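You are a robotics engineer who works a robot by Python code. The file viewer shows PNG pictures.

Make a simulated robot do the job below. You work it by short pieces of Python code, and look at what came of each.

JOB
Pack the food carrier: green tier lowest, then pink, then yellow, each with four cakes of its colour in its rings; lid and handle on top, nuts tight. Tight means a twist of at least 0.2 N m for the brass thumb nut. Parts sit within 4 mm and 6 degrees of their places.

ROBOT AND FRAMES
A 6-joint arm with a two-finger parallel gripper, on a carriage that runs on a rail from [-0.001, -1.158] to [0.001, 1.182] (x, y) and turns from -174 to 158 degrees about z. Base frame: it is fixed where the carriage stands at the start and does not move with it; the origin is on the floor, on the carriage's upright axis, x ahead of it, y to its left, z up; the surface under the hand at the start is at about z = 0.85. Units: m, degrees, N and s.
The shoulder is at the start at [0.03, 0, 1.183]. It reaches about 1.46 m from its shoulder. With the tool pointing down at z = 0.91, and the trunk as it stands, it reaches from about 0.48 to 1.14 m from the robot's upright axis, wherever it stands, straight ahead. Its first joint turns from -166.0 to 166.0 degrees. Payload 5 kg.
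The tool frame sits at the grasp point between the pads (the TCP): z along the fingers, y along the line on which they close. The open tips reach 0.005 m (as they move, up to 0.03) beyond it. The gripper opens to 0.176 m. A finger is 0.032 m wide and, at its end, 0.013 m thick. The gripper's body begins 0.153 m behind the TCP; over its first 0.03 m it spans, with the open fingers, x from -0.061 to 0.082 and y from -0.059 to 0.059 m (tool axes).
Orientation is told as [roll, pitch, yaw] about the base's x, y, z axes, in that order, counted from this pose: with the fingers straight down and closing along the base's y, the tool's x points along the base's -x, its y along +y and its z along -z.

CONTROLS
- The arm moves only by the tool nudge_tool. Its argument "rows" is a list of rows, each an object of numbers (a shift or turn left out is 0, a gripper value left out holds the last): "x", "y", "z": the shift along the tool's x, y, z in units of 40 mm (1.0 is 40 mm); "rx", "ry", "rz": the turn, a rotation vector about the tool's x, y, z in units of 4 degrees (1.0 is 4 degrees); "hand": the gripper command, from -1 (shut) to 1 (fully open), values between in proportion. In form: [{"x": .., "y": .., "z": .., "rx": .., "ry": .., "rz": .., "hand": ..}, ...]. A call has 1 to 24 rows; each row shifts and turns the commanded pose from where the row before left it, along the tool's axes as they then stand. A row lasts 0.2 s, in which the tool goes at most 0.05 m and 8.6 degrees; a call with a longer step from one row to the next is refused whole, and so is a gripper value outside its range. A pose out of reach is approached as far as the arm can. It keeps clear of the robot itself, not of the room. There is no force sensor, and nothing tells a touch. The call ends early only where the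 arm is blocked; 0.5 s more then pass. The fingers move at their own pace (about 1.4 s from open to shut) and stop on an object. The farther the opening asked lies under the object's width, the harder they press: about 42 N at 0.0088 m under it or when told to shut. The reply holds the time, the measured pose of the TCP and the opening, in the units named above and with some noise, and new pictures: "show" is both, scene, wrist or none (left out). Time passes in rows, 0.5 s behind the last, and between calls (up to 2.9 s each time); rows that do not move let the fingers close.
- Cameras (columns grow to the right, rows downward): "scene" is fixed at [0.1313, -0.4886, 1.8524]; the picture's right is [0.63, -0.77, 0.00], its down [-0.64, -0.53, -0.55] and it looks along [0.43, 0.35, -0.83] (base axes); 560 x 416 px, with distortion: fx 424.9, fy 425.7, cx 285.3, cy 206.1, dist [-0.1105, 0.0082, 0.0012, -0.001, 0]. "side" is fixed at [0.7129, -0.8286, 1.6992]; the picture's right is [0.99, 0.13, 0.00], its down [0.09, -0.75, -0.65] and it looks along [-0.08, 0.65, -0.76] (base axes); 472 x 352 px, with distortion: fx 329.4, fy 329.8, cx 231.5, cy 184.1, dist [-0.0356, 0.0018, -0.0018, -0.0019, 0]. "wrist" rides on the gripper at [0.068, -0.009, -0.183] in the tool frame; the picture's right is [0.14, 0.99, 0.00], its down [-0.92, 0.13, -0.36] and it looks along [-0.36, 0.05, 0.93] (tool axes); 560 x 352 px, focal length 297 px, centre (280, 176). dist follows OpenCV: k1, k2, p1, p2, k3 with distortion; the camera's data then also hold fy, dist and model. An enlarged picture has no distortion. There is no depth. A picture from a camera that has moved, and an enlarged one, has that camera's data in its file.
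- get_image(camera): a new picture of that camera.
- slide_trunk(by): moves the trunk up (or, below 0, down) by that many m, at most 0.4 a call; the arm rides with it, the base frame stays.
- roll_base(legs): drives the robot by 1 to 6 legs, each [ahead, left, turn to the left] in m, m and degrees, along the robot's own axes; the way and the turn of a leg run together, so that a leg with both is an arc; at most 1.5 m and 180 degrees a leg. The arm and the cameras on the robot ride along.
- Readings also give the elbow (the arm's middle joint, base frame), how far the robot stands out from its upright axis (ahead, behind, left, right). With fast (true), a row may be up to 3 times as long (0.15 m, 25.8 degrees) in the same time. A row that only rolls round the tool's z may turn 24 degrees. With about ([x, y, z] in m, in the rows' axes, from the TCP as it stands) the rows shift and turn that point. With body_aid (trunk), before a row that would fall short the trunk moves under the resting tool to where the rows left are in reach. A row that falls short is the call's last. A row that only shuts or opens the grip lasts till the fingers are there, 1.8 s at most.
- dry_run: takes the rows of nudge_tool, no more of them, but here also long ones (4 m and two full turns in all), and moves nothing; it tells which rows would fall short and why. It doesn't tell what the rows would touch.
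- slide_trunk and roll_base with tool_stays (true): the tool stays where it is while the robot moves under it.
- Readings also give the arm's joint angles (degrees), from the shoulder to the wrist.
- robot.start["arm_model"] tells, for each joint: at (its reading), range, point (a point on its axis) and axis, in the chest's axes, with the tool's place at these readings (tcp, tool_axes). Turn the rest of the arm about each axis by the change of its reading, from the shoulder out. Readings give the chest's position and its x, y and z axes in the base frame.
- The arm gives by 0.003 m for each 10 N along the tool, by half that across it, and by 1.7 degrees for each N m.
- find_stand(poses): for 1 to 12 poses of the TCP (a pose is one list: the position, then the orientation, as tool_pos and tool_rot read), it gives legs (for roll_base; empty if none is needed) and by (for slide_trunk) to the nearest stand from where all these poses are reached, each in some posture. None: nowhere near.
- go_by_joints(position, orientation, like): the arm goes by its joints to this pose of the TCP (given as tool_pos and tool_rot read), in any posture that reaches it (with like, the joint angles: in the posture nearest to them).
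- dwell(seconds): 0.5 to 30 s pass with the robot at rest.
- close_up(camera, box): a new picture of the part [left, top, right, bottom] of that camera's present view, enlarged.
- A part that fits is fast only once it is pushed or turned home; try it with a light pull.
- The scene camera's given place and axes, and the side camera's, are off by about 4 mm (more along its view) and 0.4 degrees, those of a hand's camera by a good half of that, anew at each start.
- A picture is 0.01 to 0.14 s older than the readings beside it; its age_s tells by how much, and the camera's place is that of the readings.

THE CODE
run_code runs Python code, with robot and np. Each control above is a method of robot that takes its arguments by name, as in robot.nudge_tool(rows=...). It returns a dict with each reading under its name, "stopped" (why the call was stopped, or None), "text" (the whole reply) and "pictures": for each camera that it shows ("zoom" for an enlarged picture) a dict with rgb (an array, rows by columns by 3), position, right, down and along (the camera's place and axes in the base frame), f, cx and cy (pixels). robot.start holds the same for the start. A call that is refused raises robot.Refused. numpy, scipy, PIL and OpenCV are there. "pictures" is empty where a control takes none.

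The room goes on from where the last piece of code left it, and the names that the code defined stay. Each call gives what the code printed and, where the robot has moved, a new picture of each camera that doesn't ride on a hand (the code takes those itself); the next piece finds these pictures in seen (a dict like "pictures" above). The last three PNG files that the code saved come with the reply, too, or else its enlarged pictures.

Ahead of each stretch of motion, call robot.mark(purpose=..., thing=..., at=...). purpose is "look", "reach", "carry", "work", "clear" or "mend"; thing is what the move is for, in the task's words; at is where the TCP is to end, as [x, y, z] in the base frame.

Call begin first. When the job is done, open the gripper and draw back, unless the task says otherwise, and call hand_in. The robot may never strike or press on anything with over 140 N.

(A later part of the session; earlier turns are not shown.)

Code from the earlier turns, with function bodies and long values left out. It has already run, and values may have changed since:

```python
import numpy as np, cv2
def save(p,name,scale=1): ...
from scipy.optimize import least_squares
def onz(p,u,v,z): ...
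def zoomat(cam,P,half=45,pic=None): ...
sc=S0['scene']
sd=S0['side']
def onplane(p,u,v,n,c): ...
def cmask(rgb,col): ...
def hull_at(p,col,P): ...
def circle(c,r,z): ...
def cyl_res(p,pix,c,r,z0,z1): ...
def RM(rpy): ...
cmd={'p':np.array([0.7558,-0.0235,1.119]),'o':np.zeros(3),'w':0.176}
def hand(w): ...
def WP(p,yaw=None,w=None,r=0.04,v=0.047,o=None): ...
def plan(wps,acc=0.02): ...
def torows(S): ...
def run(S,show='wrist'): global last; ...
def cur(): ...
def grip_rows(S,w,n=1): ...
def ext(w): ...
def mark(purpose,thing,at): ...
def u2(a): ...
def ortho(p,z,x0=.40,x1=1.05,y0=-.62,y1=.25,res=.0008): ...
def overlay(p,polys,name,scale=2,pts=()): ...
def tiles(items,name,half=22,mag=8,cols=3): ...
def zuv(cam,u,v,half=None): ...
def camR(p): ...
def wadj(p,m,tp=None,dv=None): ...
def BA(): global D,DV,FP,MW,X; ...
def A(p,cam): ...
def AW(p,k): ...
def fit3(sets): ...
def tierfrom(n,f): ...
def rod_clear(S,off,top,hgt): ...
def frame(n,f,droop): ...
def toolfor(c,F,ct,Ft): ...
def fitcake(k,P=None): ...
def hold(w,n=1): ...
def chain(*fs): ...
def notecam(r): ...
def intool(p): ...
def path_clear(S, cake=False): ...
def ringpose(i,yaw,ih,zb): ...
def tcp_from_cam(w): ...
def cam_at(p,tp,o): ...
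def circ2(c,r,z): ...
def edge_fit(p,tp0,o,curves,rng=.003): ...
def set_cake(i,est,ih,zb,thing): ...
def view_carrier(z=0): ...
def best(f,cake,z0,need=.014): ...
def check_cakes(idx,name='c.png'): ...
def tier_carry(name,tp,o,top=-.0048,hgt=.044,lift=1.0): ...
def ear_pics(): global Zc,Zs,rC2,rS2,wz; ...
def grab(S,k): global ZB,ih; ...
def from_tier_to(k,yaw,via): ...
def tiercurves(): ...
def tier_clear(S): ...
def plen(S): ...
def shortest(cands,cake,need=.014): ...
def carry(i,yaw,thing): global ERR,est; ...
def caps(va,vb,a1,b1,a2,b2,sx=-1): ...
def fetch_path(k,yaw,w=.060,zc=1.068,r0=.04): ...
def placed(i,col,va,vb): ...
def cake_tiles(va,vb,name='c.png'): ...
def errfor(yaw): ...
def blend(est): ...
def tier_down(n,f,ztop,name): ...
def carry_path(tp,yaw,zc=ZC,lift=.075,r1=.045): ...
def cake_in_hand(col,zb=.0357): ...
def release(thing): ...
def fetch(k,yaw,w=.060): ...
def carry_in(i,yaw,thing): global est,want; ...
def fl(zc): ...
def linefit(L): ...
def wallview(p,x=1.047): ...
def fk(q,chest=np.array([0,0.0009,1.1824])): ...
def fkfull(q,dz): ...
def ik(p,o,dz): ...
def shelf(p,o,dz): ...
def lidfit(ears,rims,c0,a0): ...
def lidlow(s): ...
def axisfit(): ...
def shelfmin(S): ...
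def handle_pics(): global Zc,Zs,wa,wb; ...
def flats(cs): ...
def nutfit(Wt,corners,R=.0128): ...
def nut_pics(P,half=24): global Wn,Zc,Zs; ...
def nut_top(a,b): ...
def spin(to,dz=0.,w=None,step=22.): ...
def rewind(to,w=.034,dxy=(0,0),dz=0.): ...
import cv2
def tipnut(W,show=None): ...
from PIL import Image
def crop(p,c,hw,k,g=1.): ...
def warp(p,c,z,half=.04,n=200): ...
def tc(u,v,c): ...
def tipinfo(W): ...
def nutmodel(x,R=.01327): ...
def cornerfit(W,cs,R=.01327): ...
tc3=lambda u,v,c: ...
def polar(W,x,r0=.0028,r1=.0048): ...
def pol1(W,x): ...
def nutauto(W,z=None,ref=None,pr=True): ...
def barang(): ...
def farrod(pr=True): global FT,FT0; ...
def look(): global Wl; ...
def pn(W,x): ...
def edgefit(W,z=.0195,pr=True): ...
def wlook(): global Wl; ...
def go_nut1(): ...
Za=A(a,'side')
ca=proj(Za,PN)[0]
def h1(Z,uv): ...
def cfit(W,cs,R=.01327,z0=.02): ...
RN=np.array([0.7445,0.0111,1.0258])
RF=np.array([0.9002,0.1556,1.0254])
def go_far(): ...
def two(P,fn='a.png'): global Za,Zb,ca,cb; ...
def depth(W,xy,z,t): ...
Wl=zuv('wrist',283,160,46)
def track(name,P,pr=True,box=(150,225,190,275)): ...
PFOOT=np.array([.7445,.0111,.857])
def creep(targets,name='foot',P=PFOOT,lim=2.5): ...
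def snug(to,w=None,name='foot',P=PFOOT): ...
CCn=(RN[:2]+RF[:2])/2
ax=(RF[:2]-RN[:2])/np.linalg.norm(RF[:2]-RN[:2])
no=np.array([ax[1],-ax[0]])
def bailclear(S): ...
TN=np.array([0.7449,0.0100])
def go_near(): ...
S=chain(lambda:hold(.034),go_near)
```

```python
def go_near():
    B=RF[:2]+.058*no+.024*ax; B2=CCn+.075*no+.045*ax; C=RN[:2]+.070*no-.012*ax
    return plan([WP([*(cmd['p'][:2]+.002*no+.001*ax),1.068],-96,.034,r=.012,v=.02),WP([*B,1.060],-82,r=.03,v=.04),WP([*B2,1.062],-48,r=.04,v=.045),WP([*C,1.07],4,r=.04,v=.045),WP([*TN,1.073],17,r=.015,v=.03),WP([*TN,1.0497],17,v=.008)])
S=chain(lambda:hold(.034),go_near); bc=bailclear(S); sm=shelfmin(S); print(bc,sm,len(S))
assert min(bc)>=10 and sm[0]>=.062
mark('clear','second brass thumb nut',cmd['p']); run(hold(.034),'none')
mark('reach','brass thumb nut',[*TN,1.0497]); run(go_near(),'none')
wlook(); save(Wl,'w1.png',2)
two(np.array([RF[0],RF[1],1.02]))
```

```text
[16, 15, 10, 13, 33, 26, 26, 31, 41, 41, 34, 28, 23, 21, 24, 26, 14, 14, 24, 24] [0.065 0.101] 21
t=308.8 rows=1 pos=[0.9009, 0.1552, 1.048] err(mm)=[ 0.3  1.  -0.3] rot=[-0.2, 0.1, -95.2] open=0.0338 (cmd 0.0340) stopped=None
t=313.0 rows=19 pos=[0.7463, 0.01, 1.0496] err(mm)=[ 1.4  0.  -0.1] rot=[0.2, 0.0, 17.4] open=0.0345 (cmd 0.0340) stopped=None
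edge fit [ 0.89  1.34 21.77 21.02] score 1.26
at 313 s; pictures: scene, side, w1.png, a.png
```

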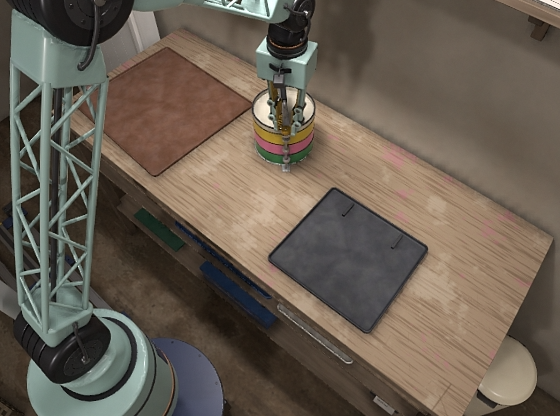

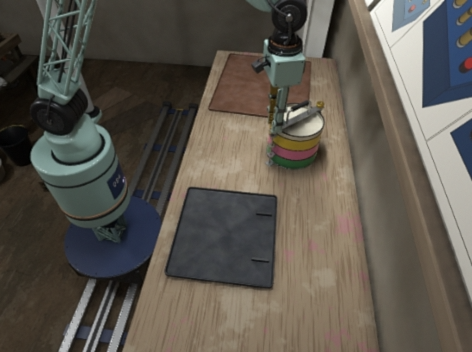

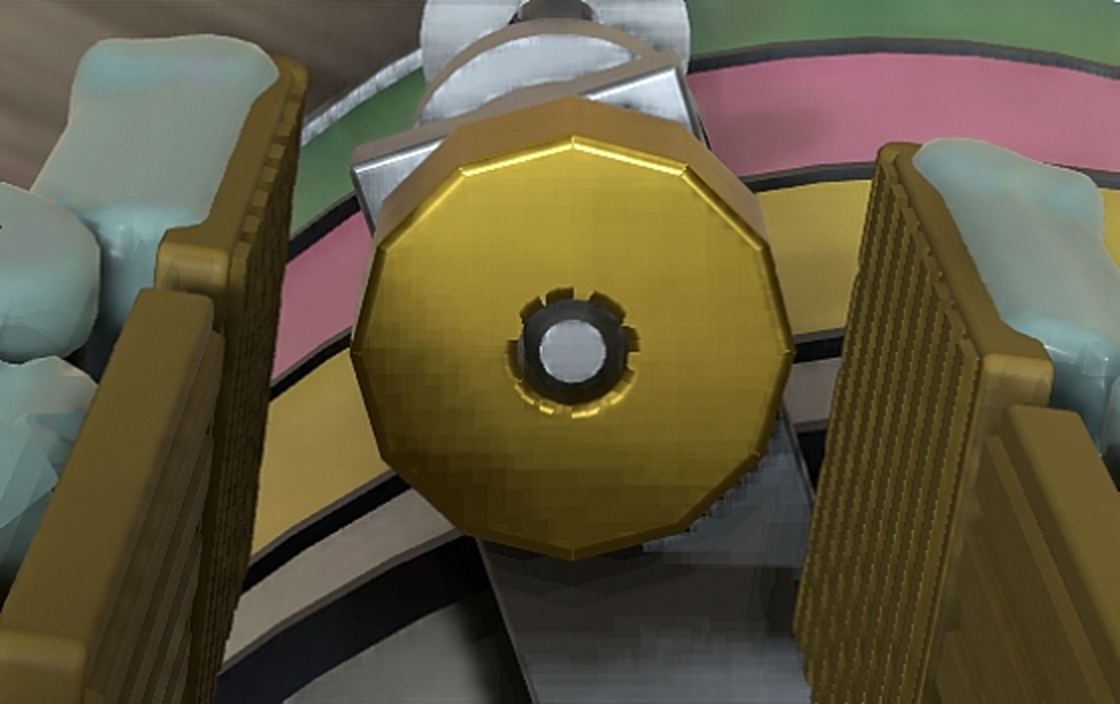

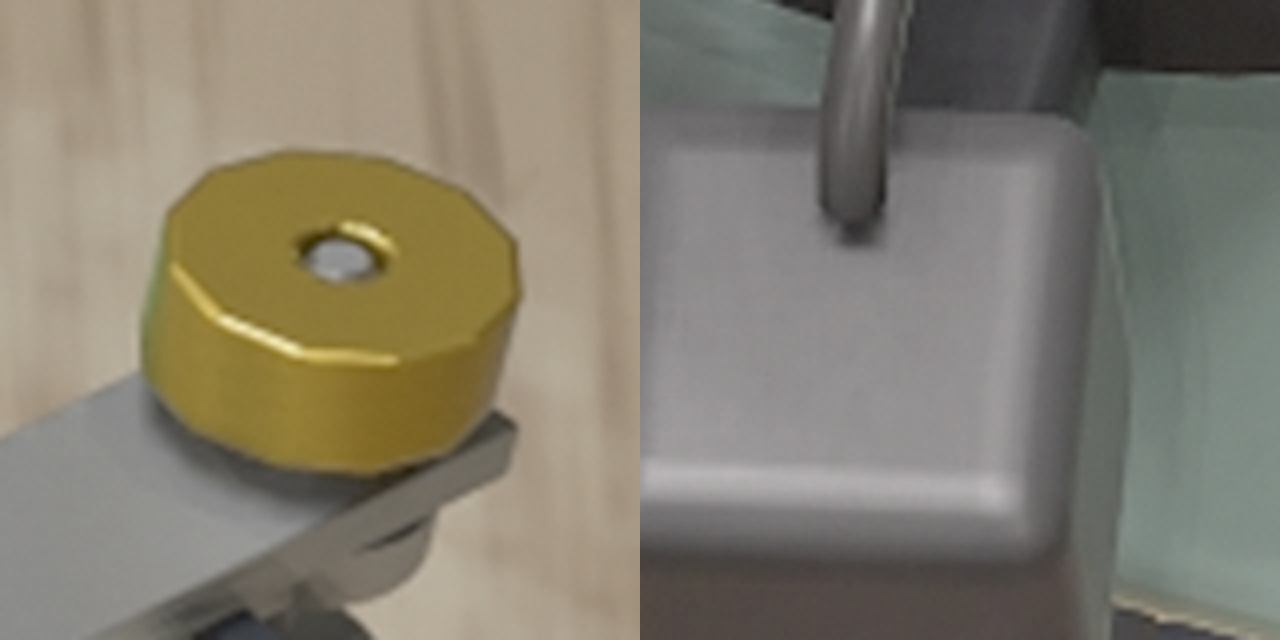

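```python
PFN=np.array([RF[0],RF[1],1.02]); track('farnut',PFN)
mark('work','brass thumb nut',cmd['p'])
x,d=snug(2,w=.020,name='farnut',P=PFN); save(Wl,'w1.png',2)
```

```text
farnut moved mm [0.02 0.06] match 1.0
t=314.6 rows=5 pos=[0.7455, 0.0108, 1.0488] err(mm)=[ 0.6  0.8 -0.9] rot=[0.2, -0.3, 2.7] open=0.0271 (cmd 0.0200) stopped=None
edge fit [ 1.13  1.13  9.01 20.3 ] score 1.77
farnut moved mm [-0.24  0.07] match 1.0
yaw lag 0.7 j7  [-0.7, 23.7, 0.0, 100.9, 0.2, 55.2, -2.1]
at 315 s; pictures: scene, side, w1.png
```

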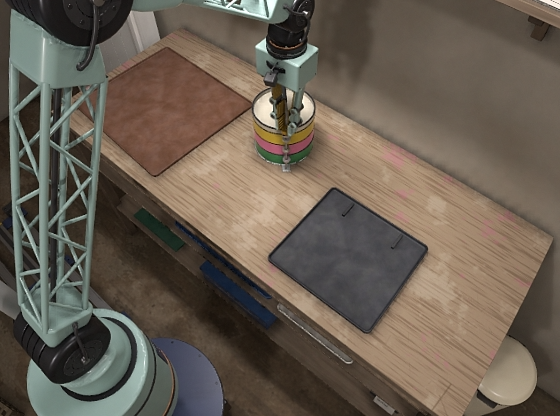

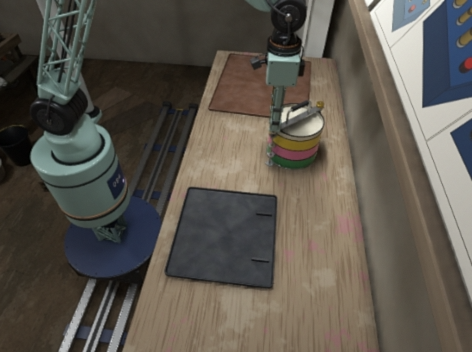

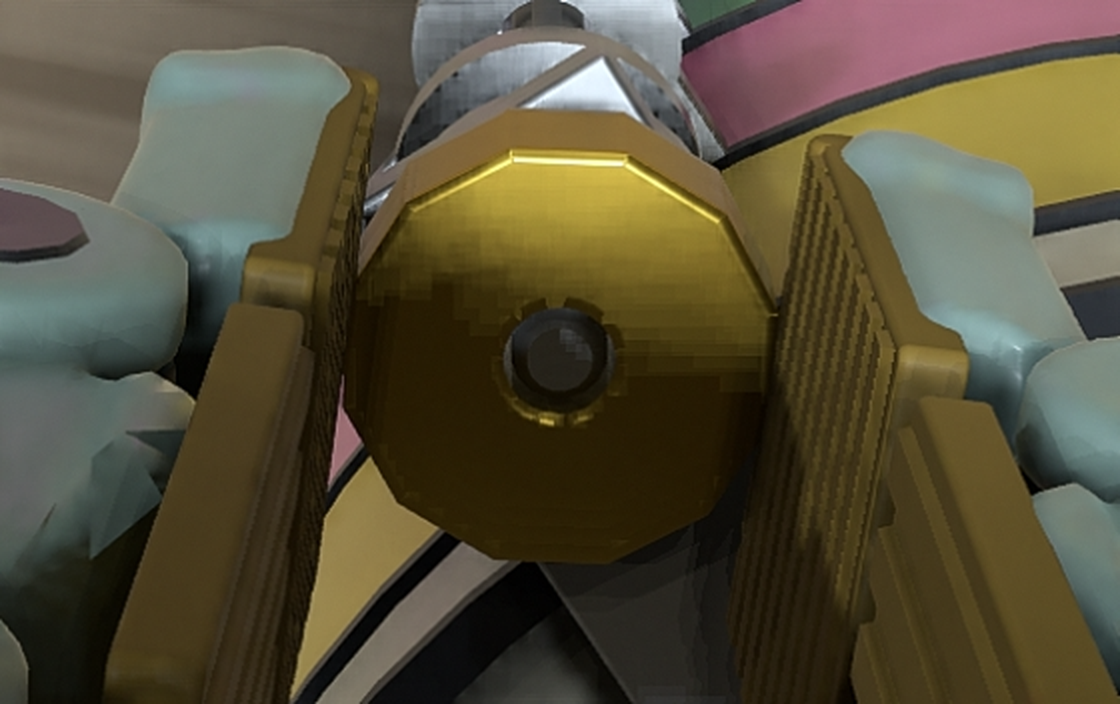

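```python
x,d=snug(-5,w=0.,name='farnut',P=PFN); save(Wl,'w1.png',2)
```

```text
t=315.7 rows=4 pos=[0.7454, 0.0108, 1.0487] err(mm)=[ 0.5  0.8 -1. ] rot=[0.2, -0.2, -3.7] open=0.0263 (cmd 0.0000) stopped=None
edge fit [ 1.09  1.11  9.28 20.37] score 1.86
farnut moved mm [-0.23  0.06] match 0.99
yaw lag 1.3 j7  [-0.7, 23.7, 0.0, 101.0, 0.2, 55.2, 4.3]
at 316 s; pictures: scene, side, w1.png
```

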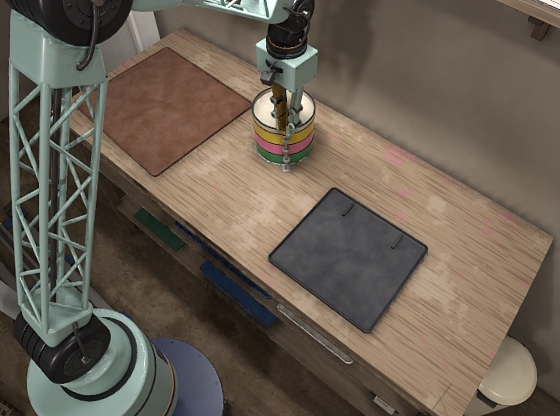

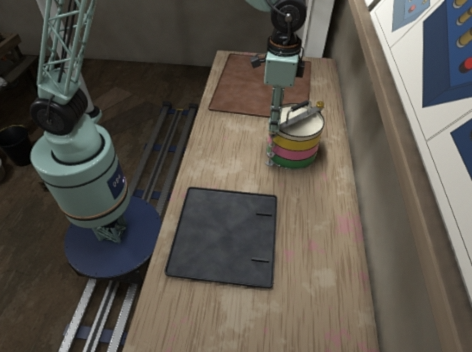

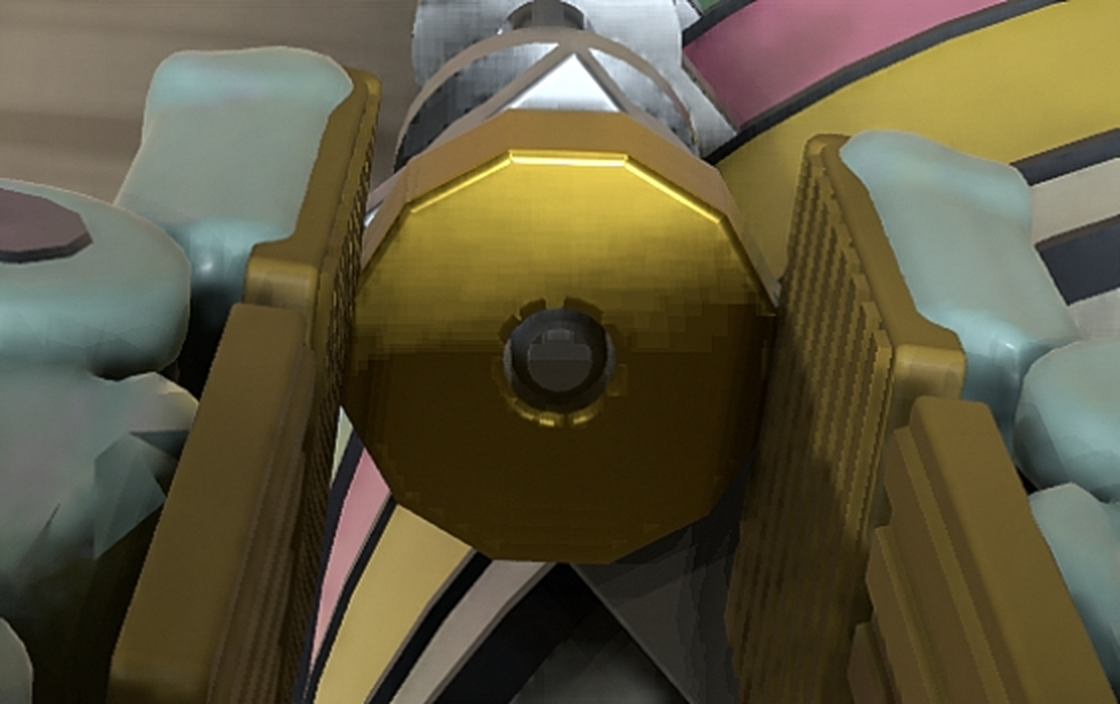

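```python
Wa=robot.get_image(camera='wrist')['pictures']['wrist']
mark('clear','brass thumb nut',[0.68,-0.06,1.12])
run(hold(.034),'none')
r=robot.dwell(seconds=.5); print(r['tool_rot'],r['text'].split('joint angles:')[1].split('\n')[0])
Wb=robot.get_image(camera='wrist')['pictures']['wrist']
wlook(); save(Wl,'w1.png',2)
```

```text
t=316.5 rows=1 pos=[0.7454, 0.0108, 1.0487] err(mm)=[ 0.5  0.8 -1. ] rot=[0.2, -0.2, -4.4] open=0.0344 (cmd 0.0340) stopped=None
[0.2, -0.2, -4.4]  [-0.7, 23.7, 0.0, 101.0, 0.2, 55.2, 5.0]
edge fit [ 1.17  1.11  9.09 20.23] score 1.89
at 317 s; pictures: scene, side, w1.png
```

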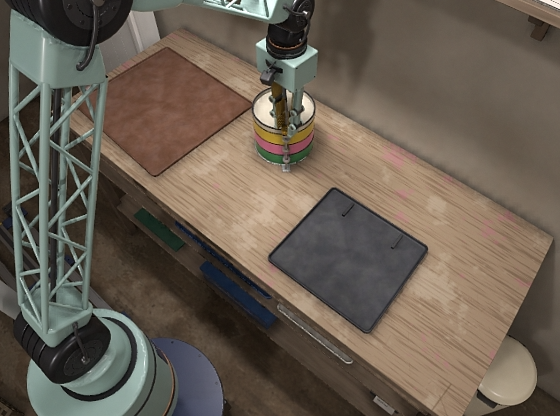

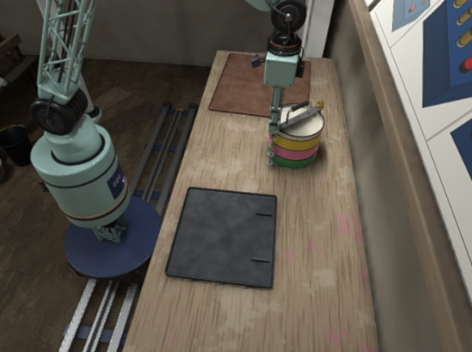

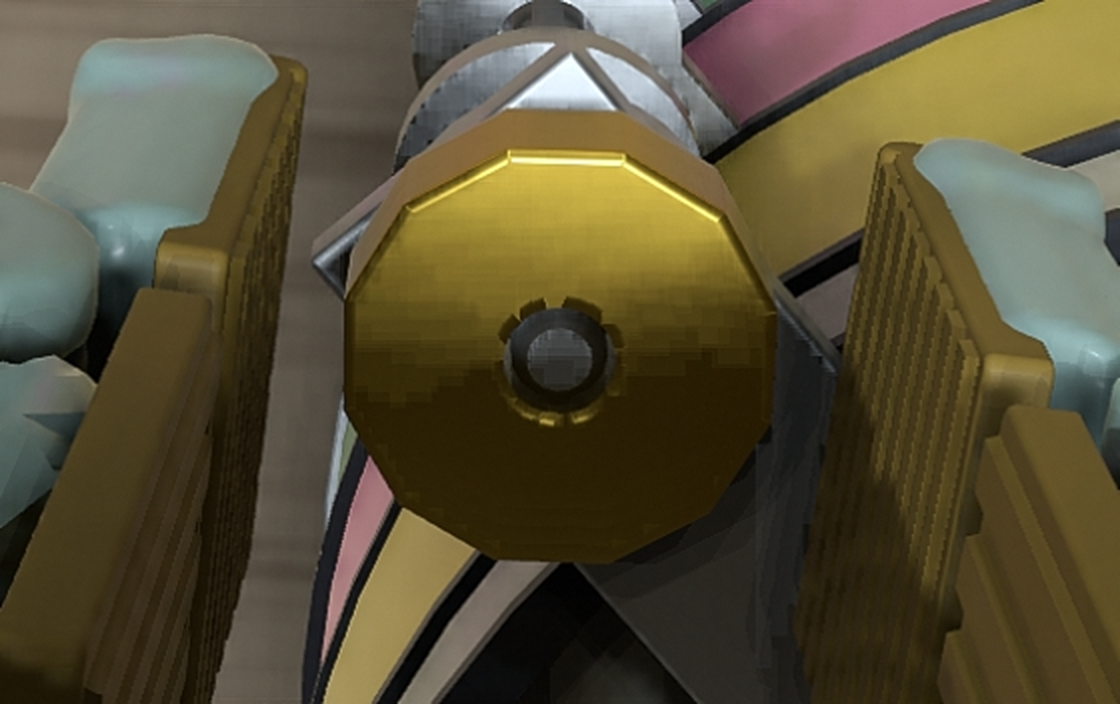

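```python
Ta,Tb=intool(Wa),intool(Wb)
ga=cv2.cvtColor(Wa['rgb'],cv2.COLOR_RGB2GRAY); gb=cv2.cvtColor(Wb['rgb'],cv2.COLOR_RGB2GRAY)
pts=cv2.goodFeaturesToTrack(ga,400,.01,6); p2,st,er=cv2.calcOpticalFlowPyrLK(ga,gb,pts,None,winSize=(15,15),maxLevel=2)
pa=pts[st==1]; pb=p2[st==1]
az=lambda T,p:np.array([onz(T,u,v,.195)[:2] for u,v in p])
qa,qb=az(Ta,pa),az(Tb,pb); rr=np.linalg.norm(qa,axis=1); dang=np.degrees(np.arctan2(qb[:,1],qb[:,0])-np.arctan2(qa[:,1],qa[:,0])); dr=np.linalg.norm(qb,axis=1)-rr
m=(rr>.12)&(abs(dr)<.0006)&(abs(dang)<3)&(pa[:,1]<200); print(m.sum(),np.round(np.percentile(dang[m],[10,25,50,75,90]),2))
two(np.array([RF[0],RF[1],1.02]))
def angle_side(Z,c,cs,z):
    Q=np.array([onz(Z,*tc(u,v,c),z) for u,v in cs])[:,:2]
    so=least_squares(lambda x:(np.linalg.norm(Q-x,axis=1)-.01327)*1000,Q.mean(0),x_scale=.001); an=np.arctan2(*(Q-so.x).T[::-1]); return np.round(so.x,4),round(np.degrees(np.angle(np.exp(12j*an).mean()))/12%30,1)
print('earlier',angle_side(Za,ca,[(295,355),(398,362),(212,317),(168,268),(166,212),(210,170),(288,149),(384,154),(468,190),(517,240),(523,297),(481,340)],1.0254))
```

```text
35 [-0.76 -0.73 -0.69 -0.66 -0.6 ]
earlier (array([0.9007, 0.1566]), np.float64(14.3))
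at 317 s; pictures: a.png
```

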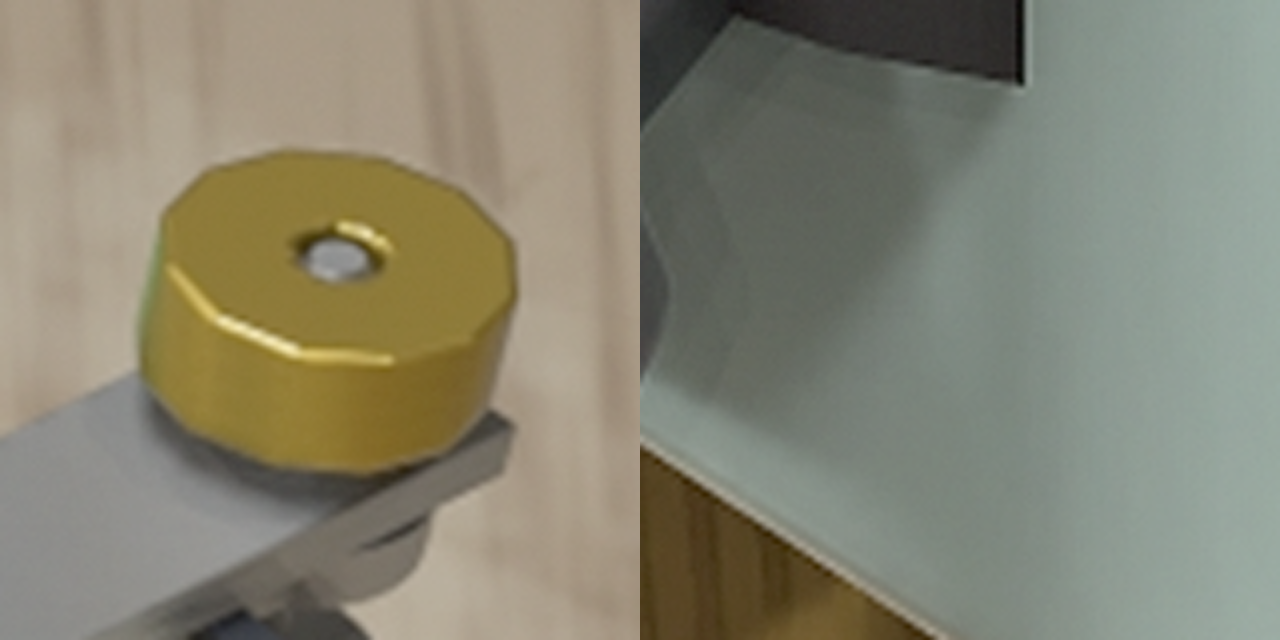

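```python
p=cmd['p']
S=plan([WP([p[0]-.002,p[1]-.002,1.080],-5,.034,r=.015,v=.025),WP([.705,-.04,1.10],-5,.05,r=.04,v=.04),WP([.63,-.13,1.13],-5,.12,v=.04)])
print(bailclear(S),shelfmin(S),len(S)); print(robot.dry_run(rows=torows(S))['text'])
mark('clear','brass thumb nut',[.63,-.13,1.13])
run(S,'none')
a=zoomat('side',[.82,.08,.95],62,sd); save(a,'a.png',2)
b=zoomat('scene',[.82,.08,.95],72,sc); save(b,'b.png',2)
```

```text
[12, 13, 25, 55, 86, 116, 141] [0.126 0.126] 8
every row is in reach
t=318.9 rows=7 pos=[0.6306, -0.1314, 1.1276] err(mm)=[ 0.6 -1.4 -2.4] rot=[0.5, -0.1, -4.7] open=0.1197 (cmd 0.1200) stopped=None
at 319 s; pictures: scene, side, a.png, b.png
```

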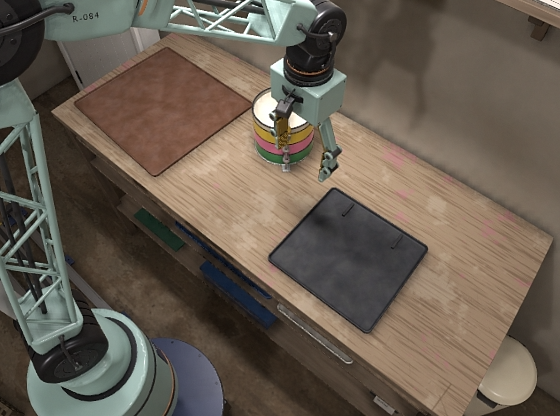

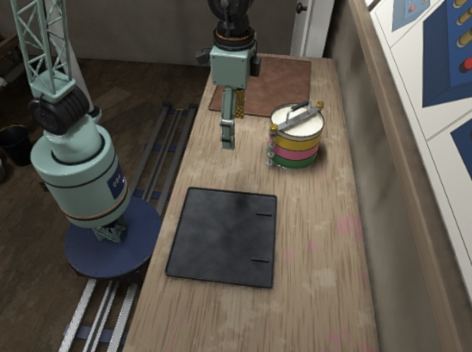

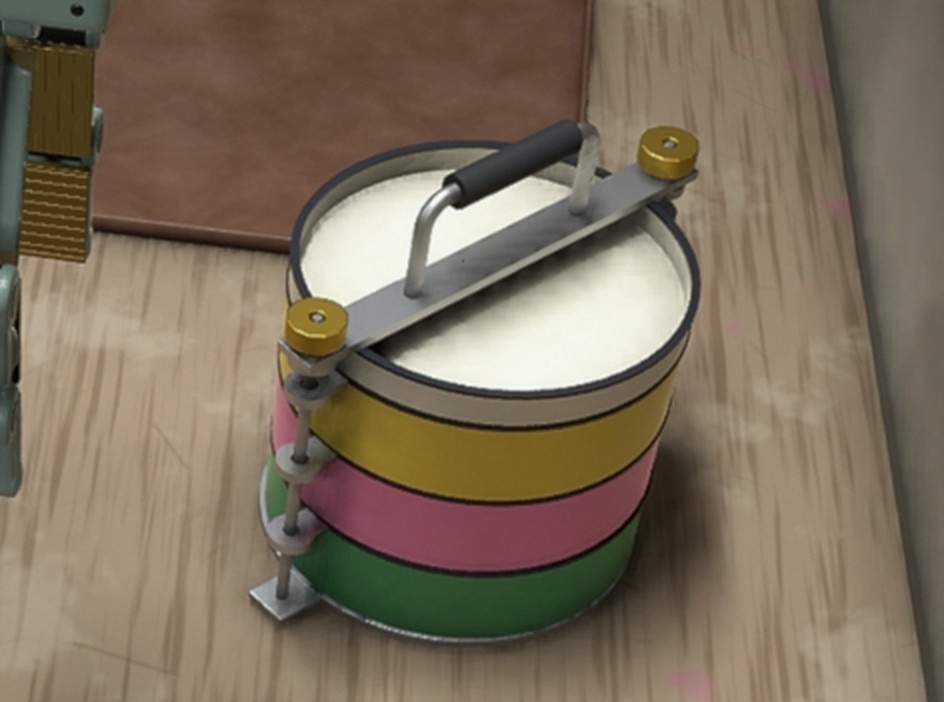

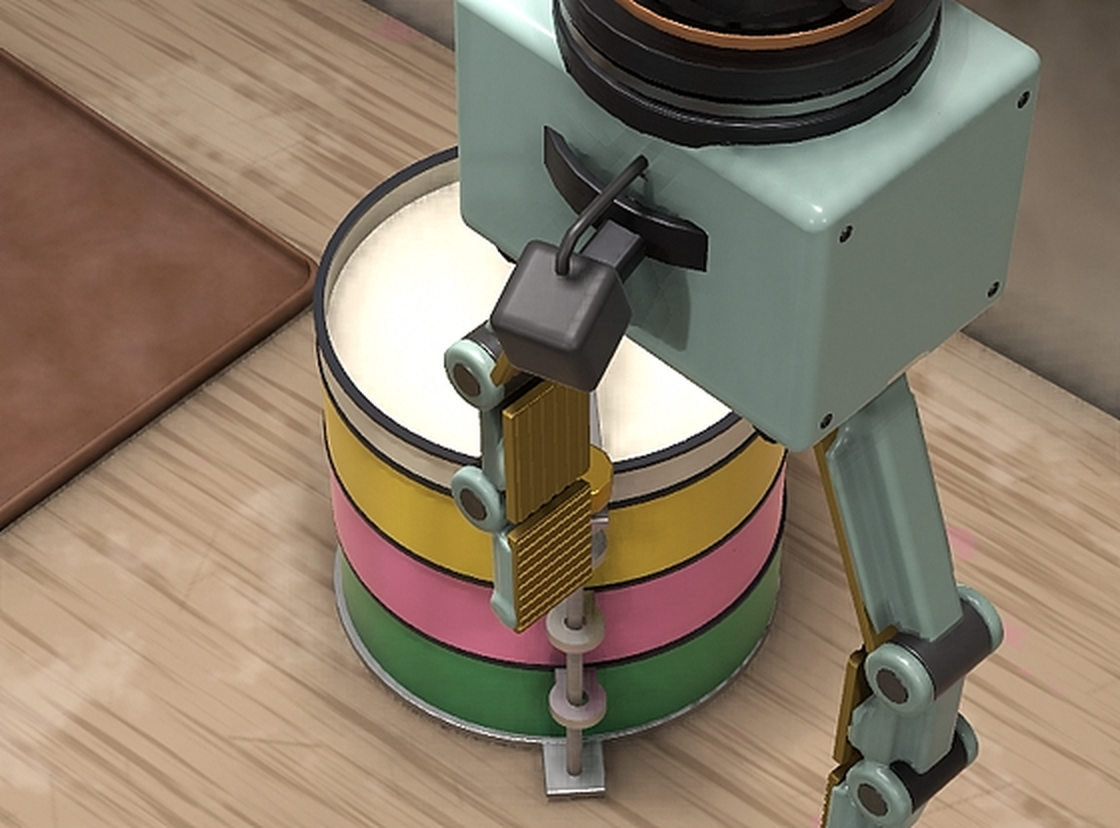

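```python
n1=robot.get_image(camera='side')['pictures']['side']; n2=robot.get_image(camera='scene')['pictures']['scene']
Image.fromarray(np.hstack([sd['rgb'],n1['rgb']])).save('a.png'); Image.fromarray(np.hstack([sc['rgb'],n2['rgb']])).save('b.png')
track('foot',PFOOT); track('farnut',PFN)
```

```text
foot moved mm [ 0.32 -0.01] match 0.94
farnut moved mm [-0.22  0.05] match 0.99
at 319 s; pictures: a.png, b.png
```

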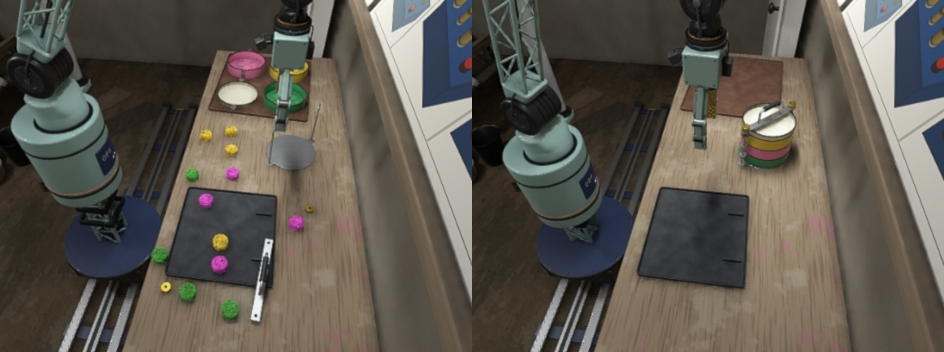

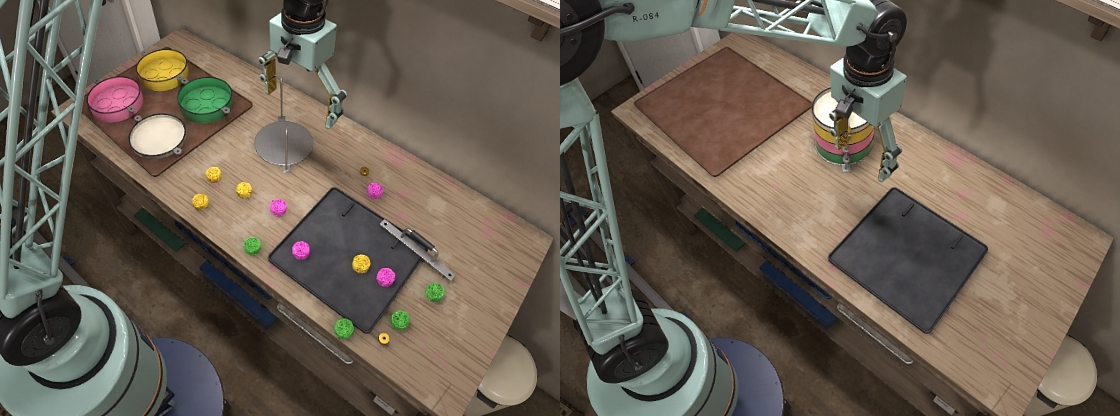

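Request:
hand_in()

```text
Handed in.
```

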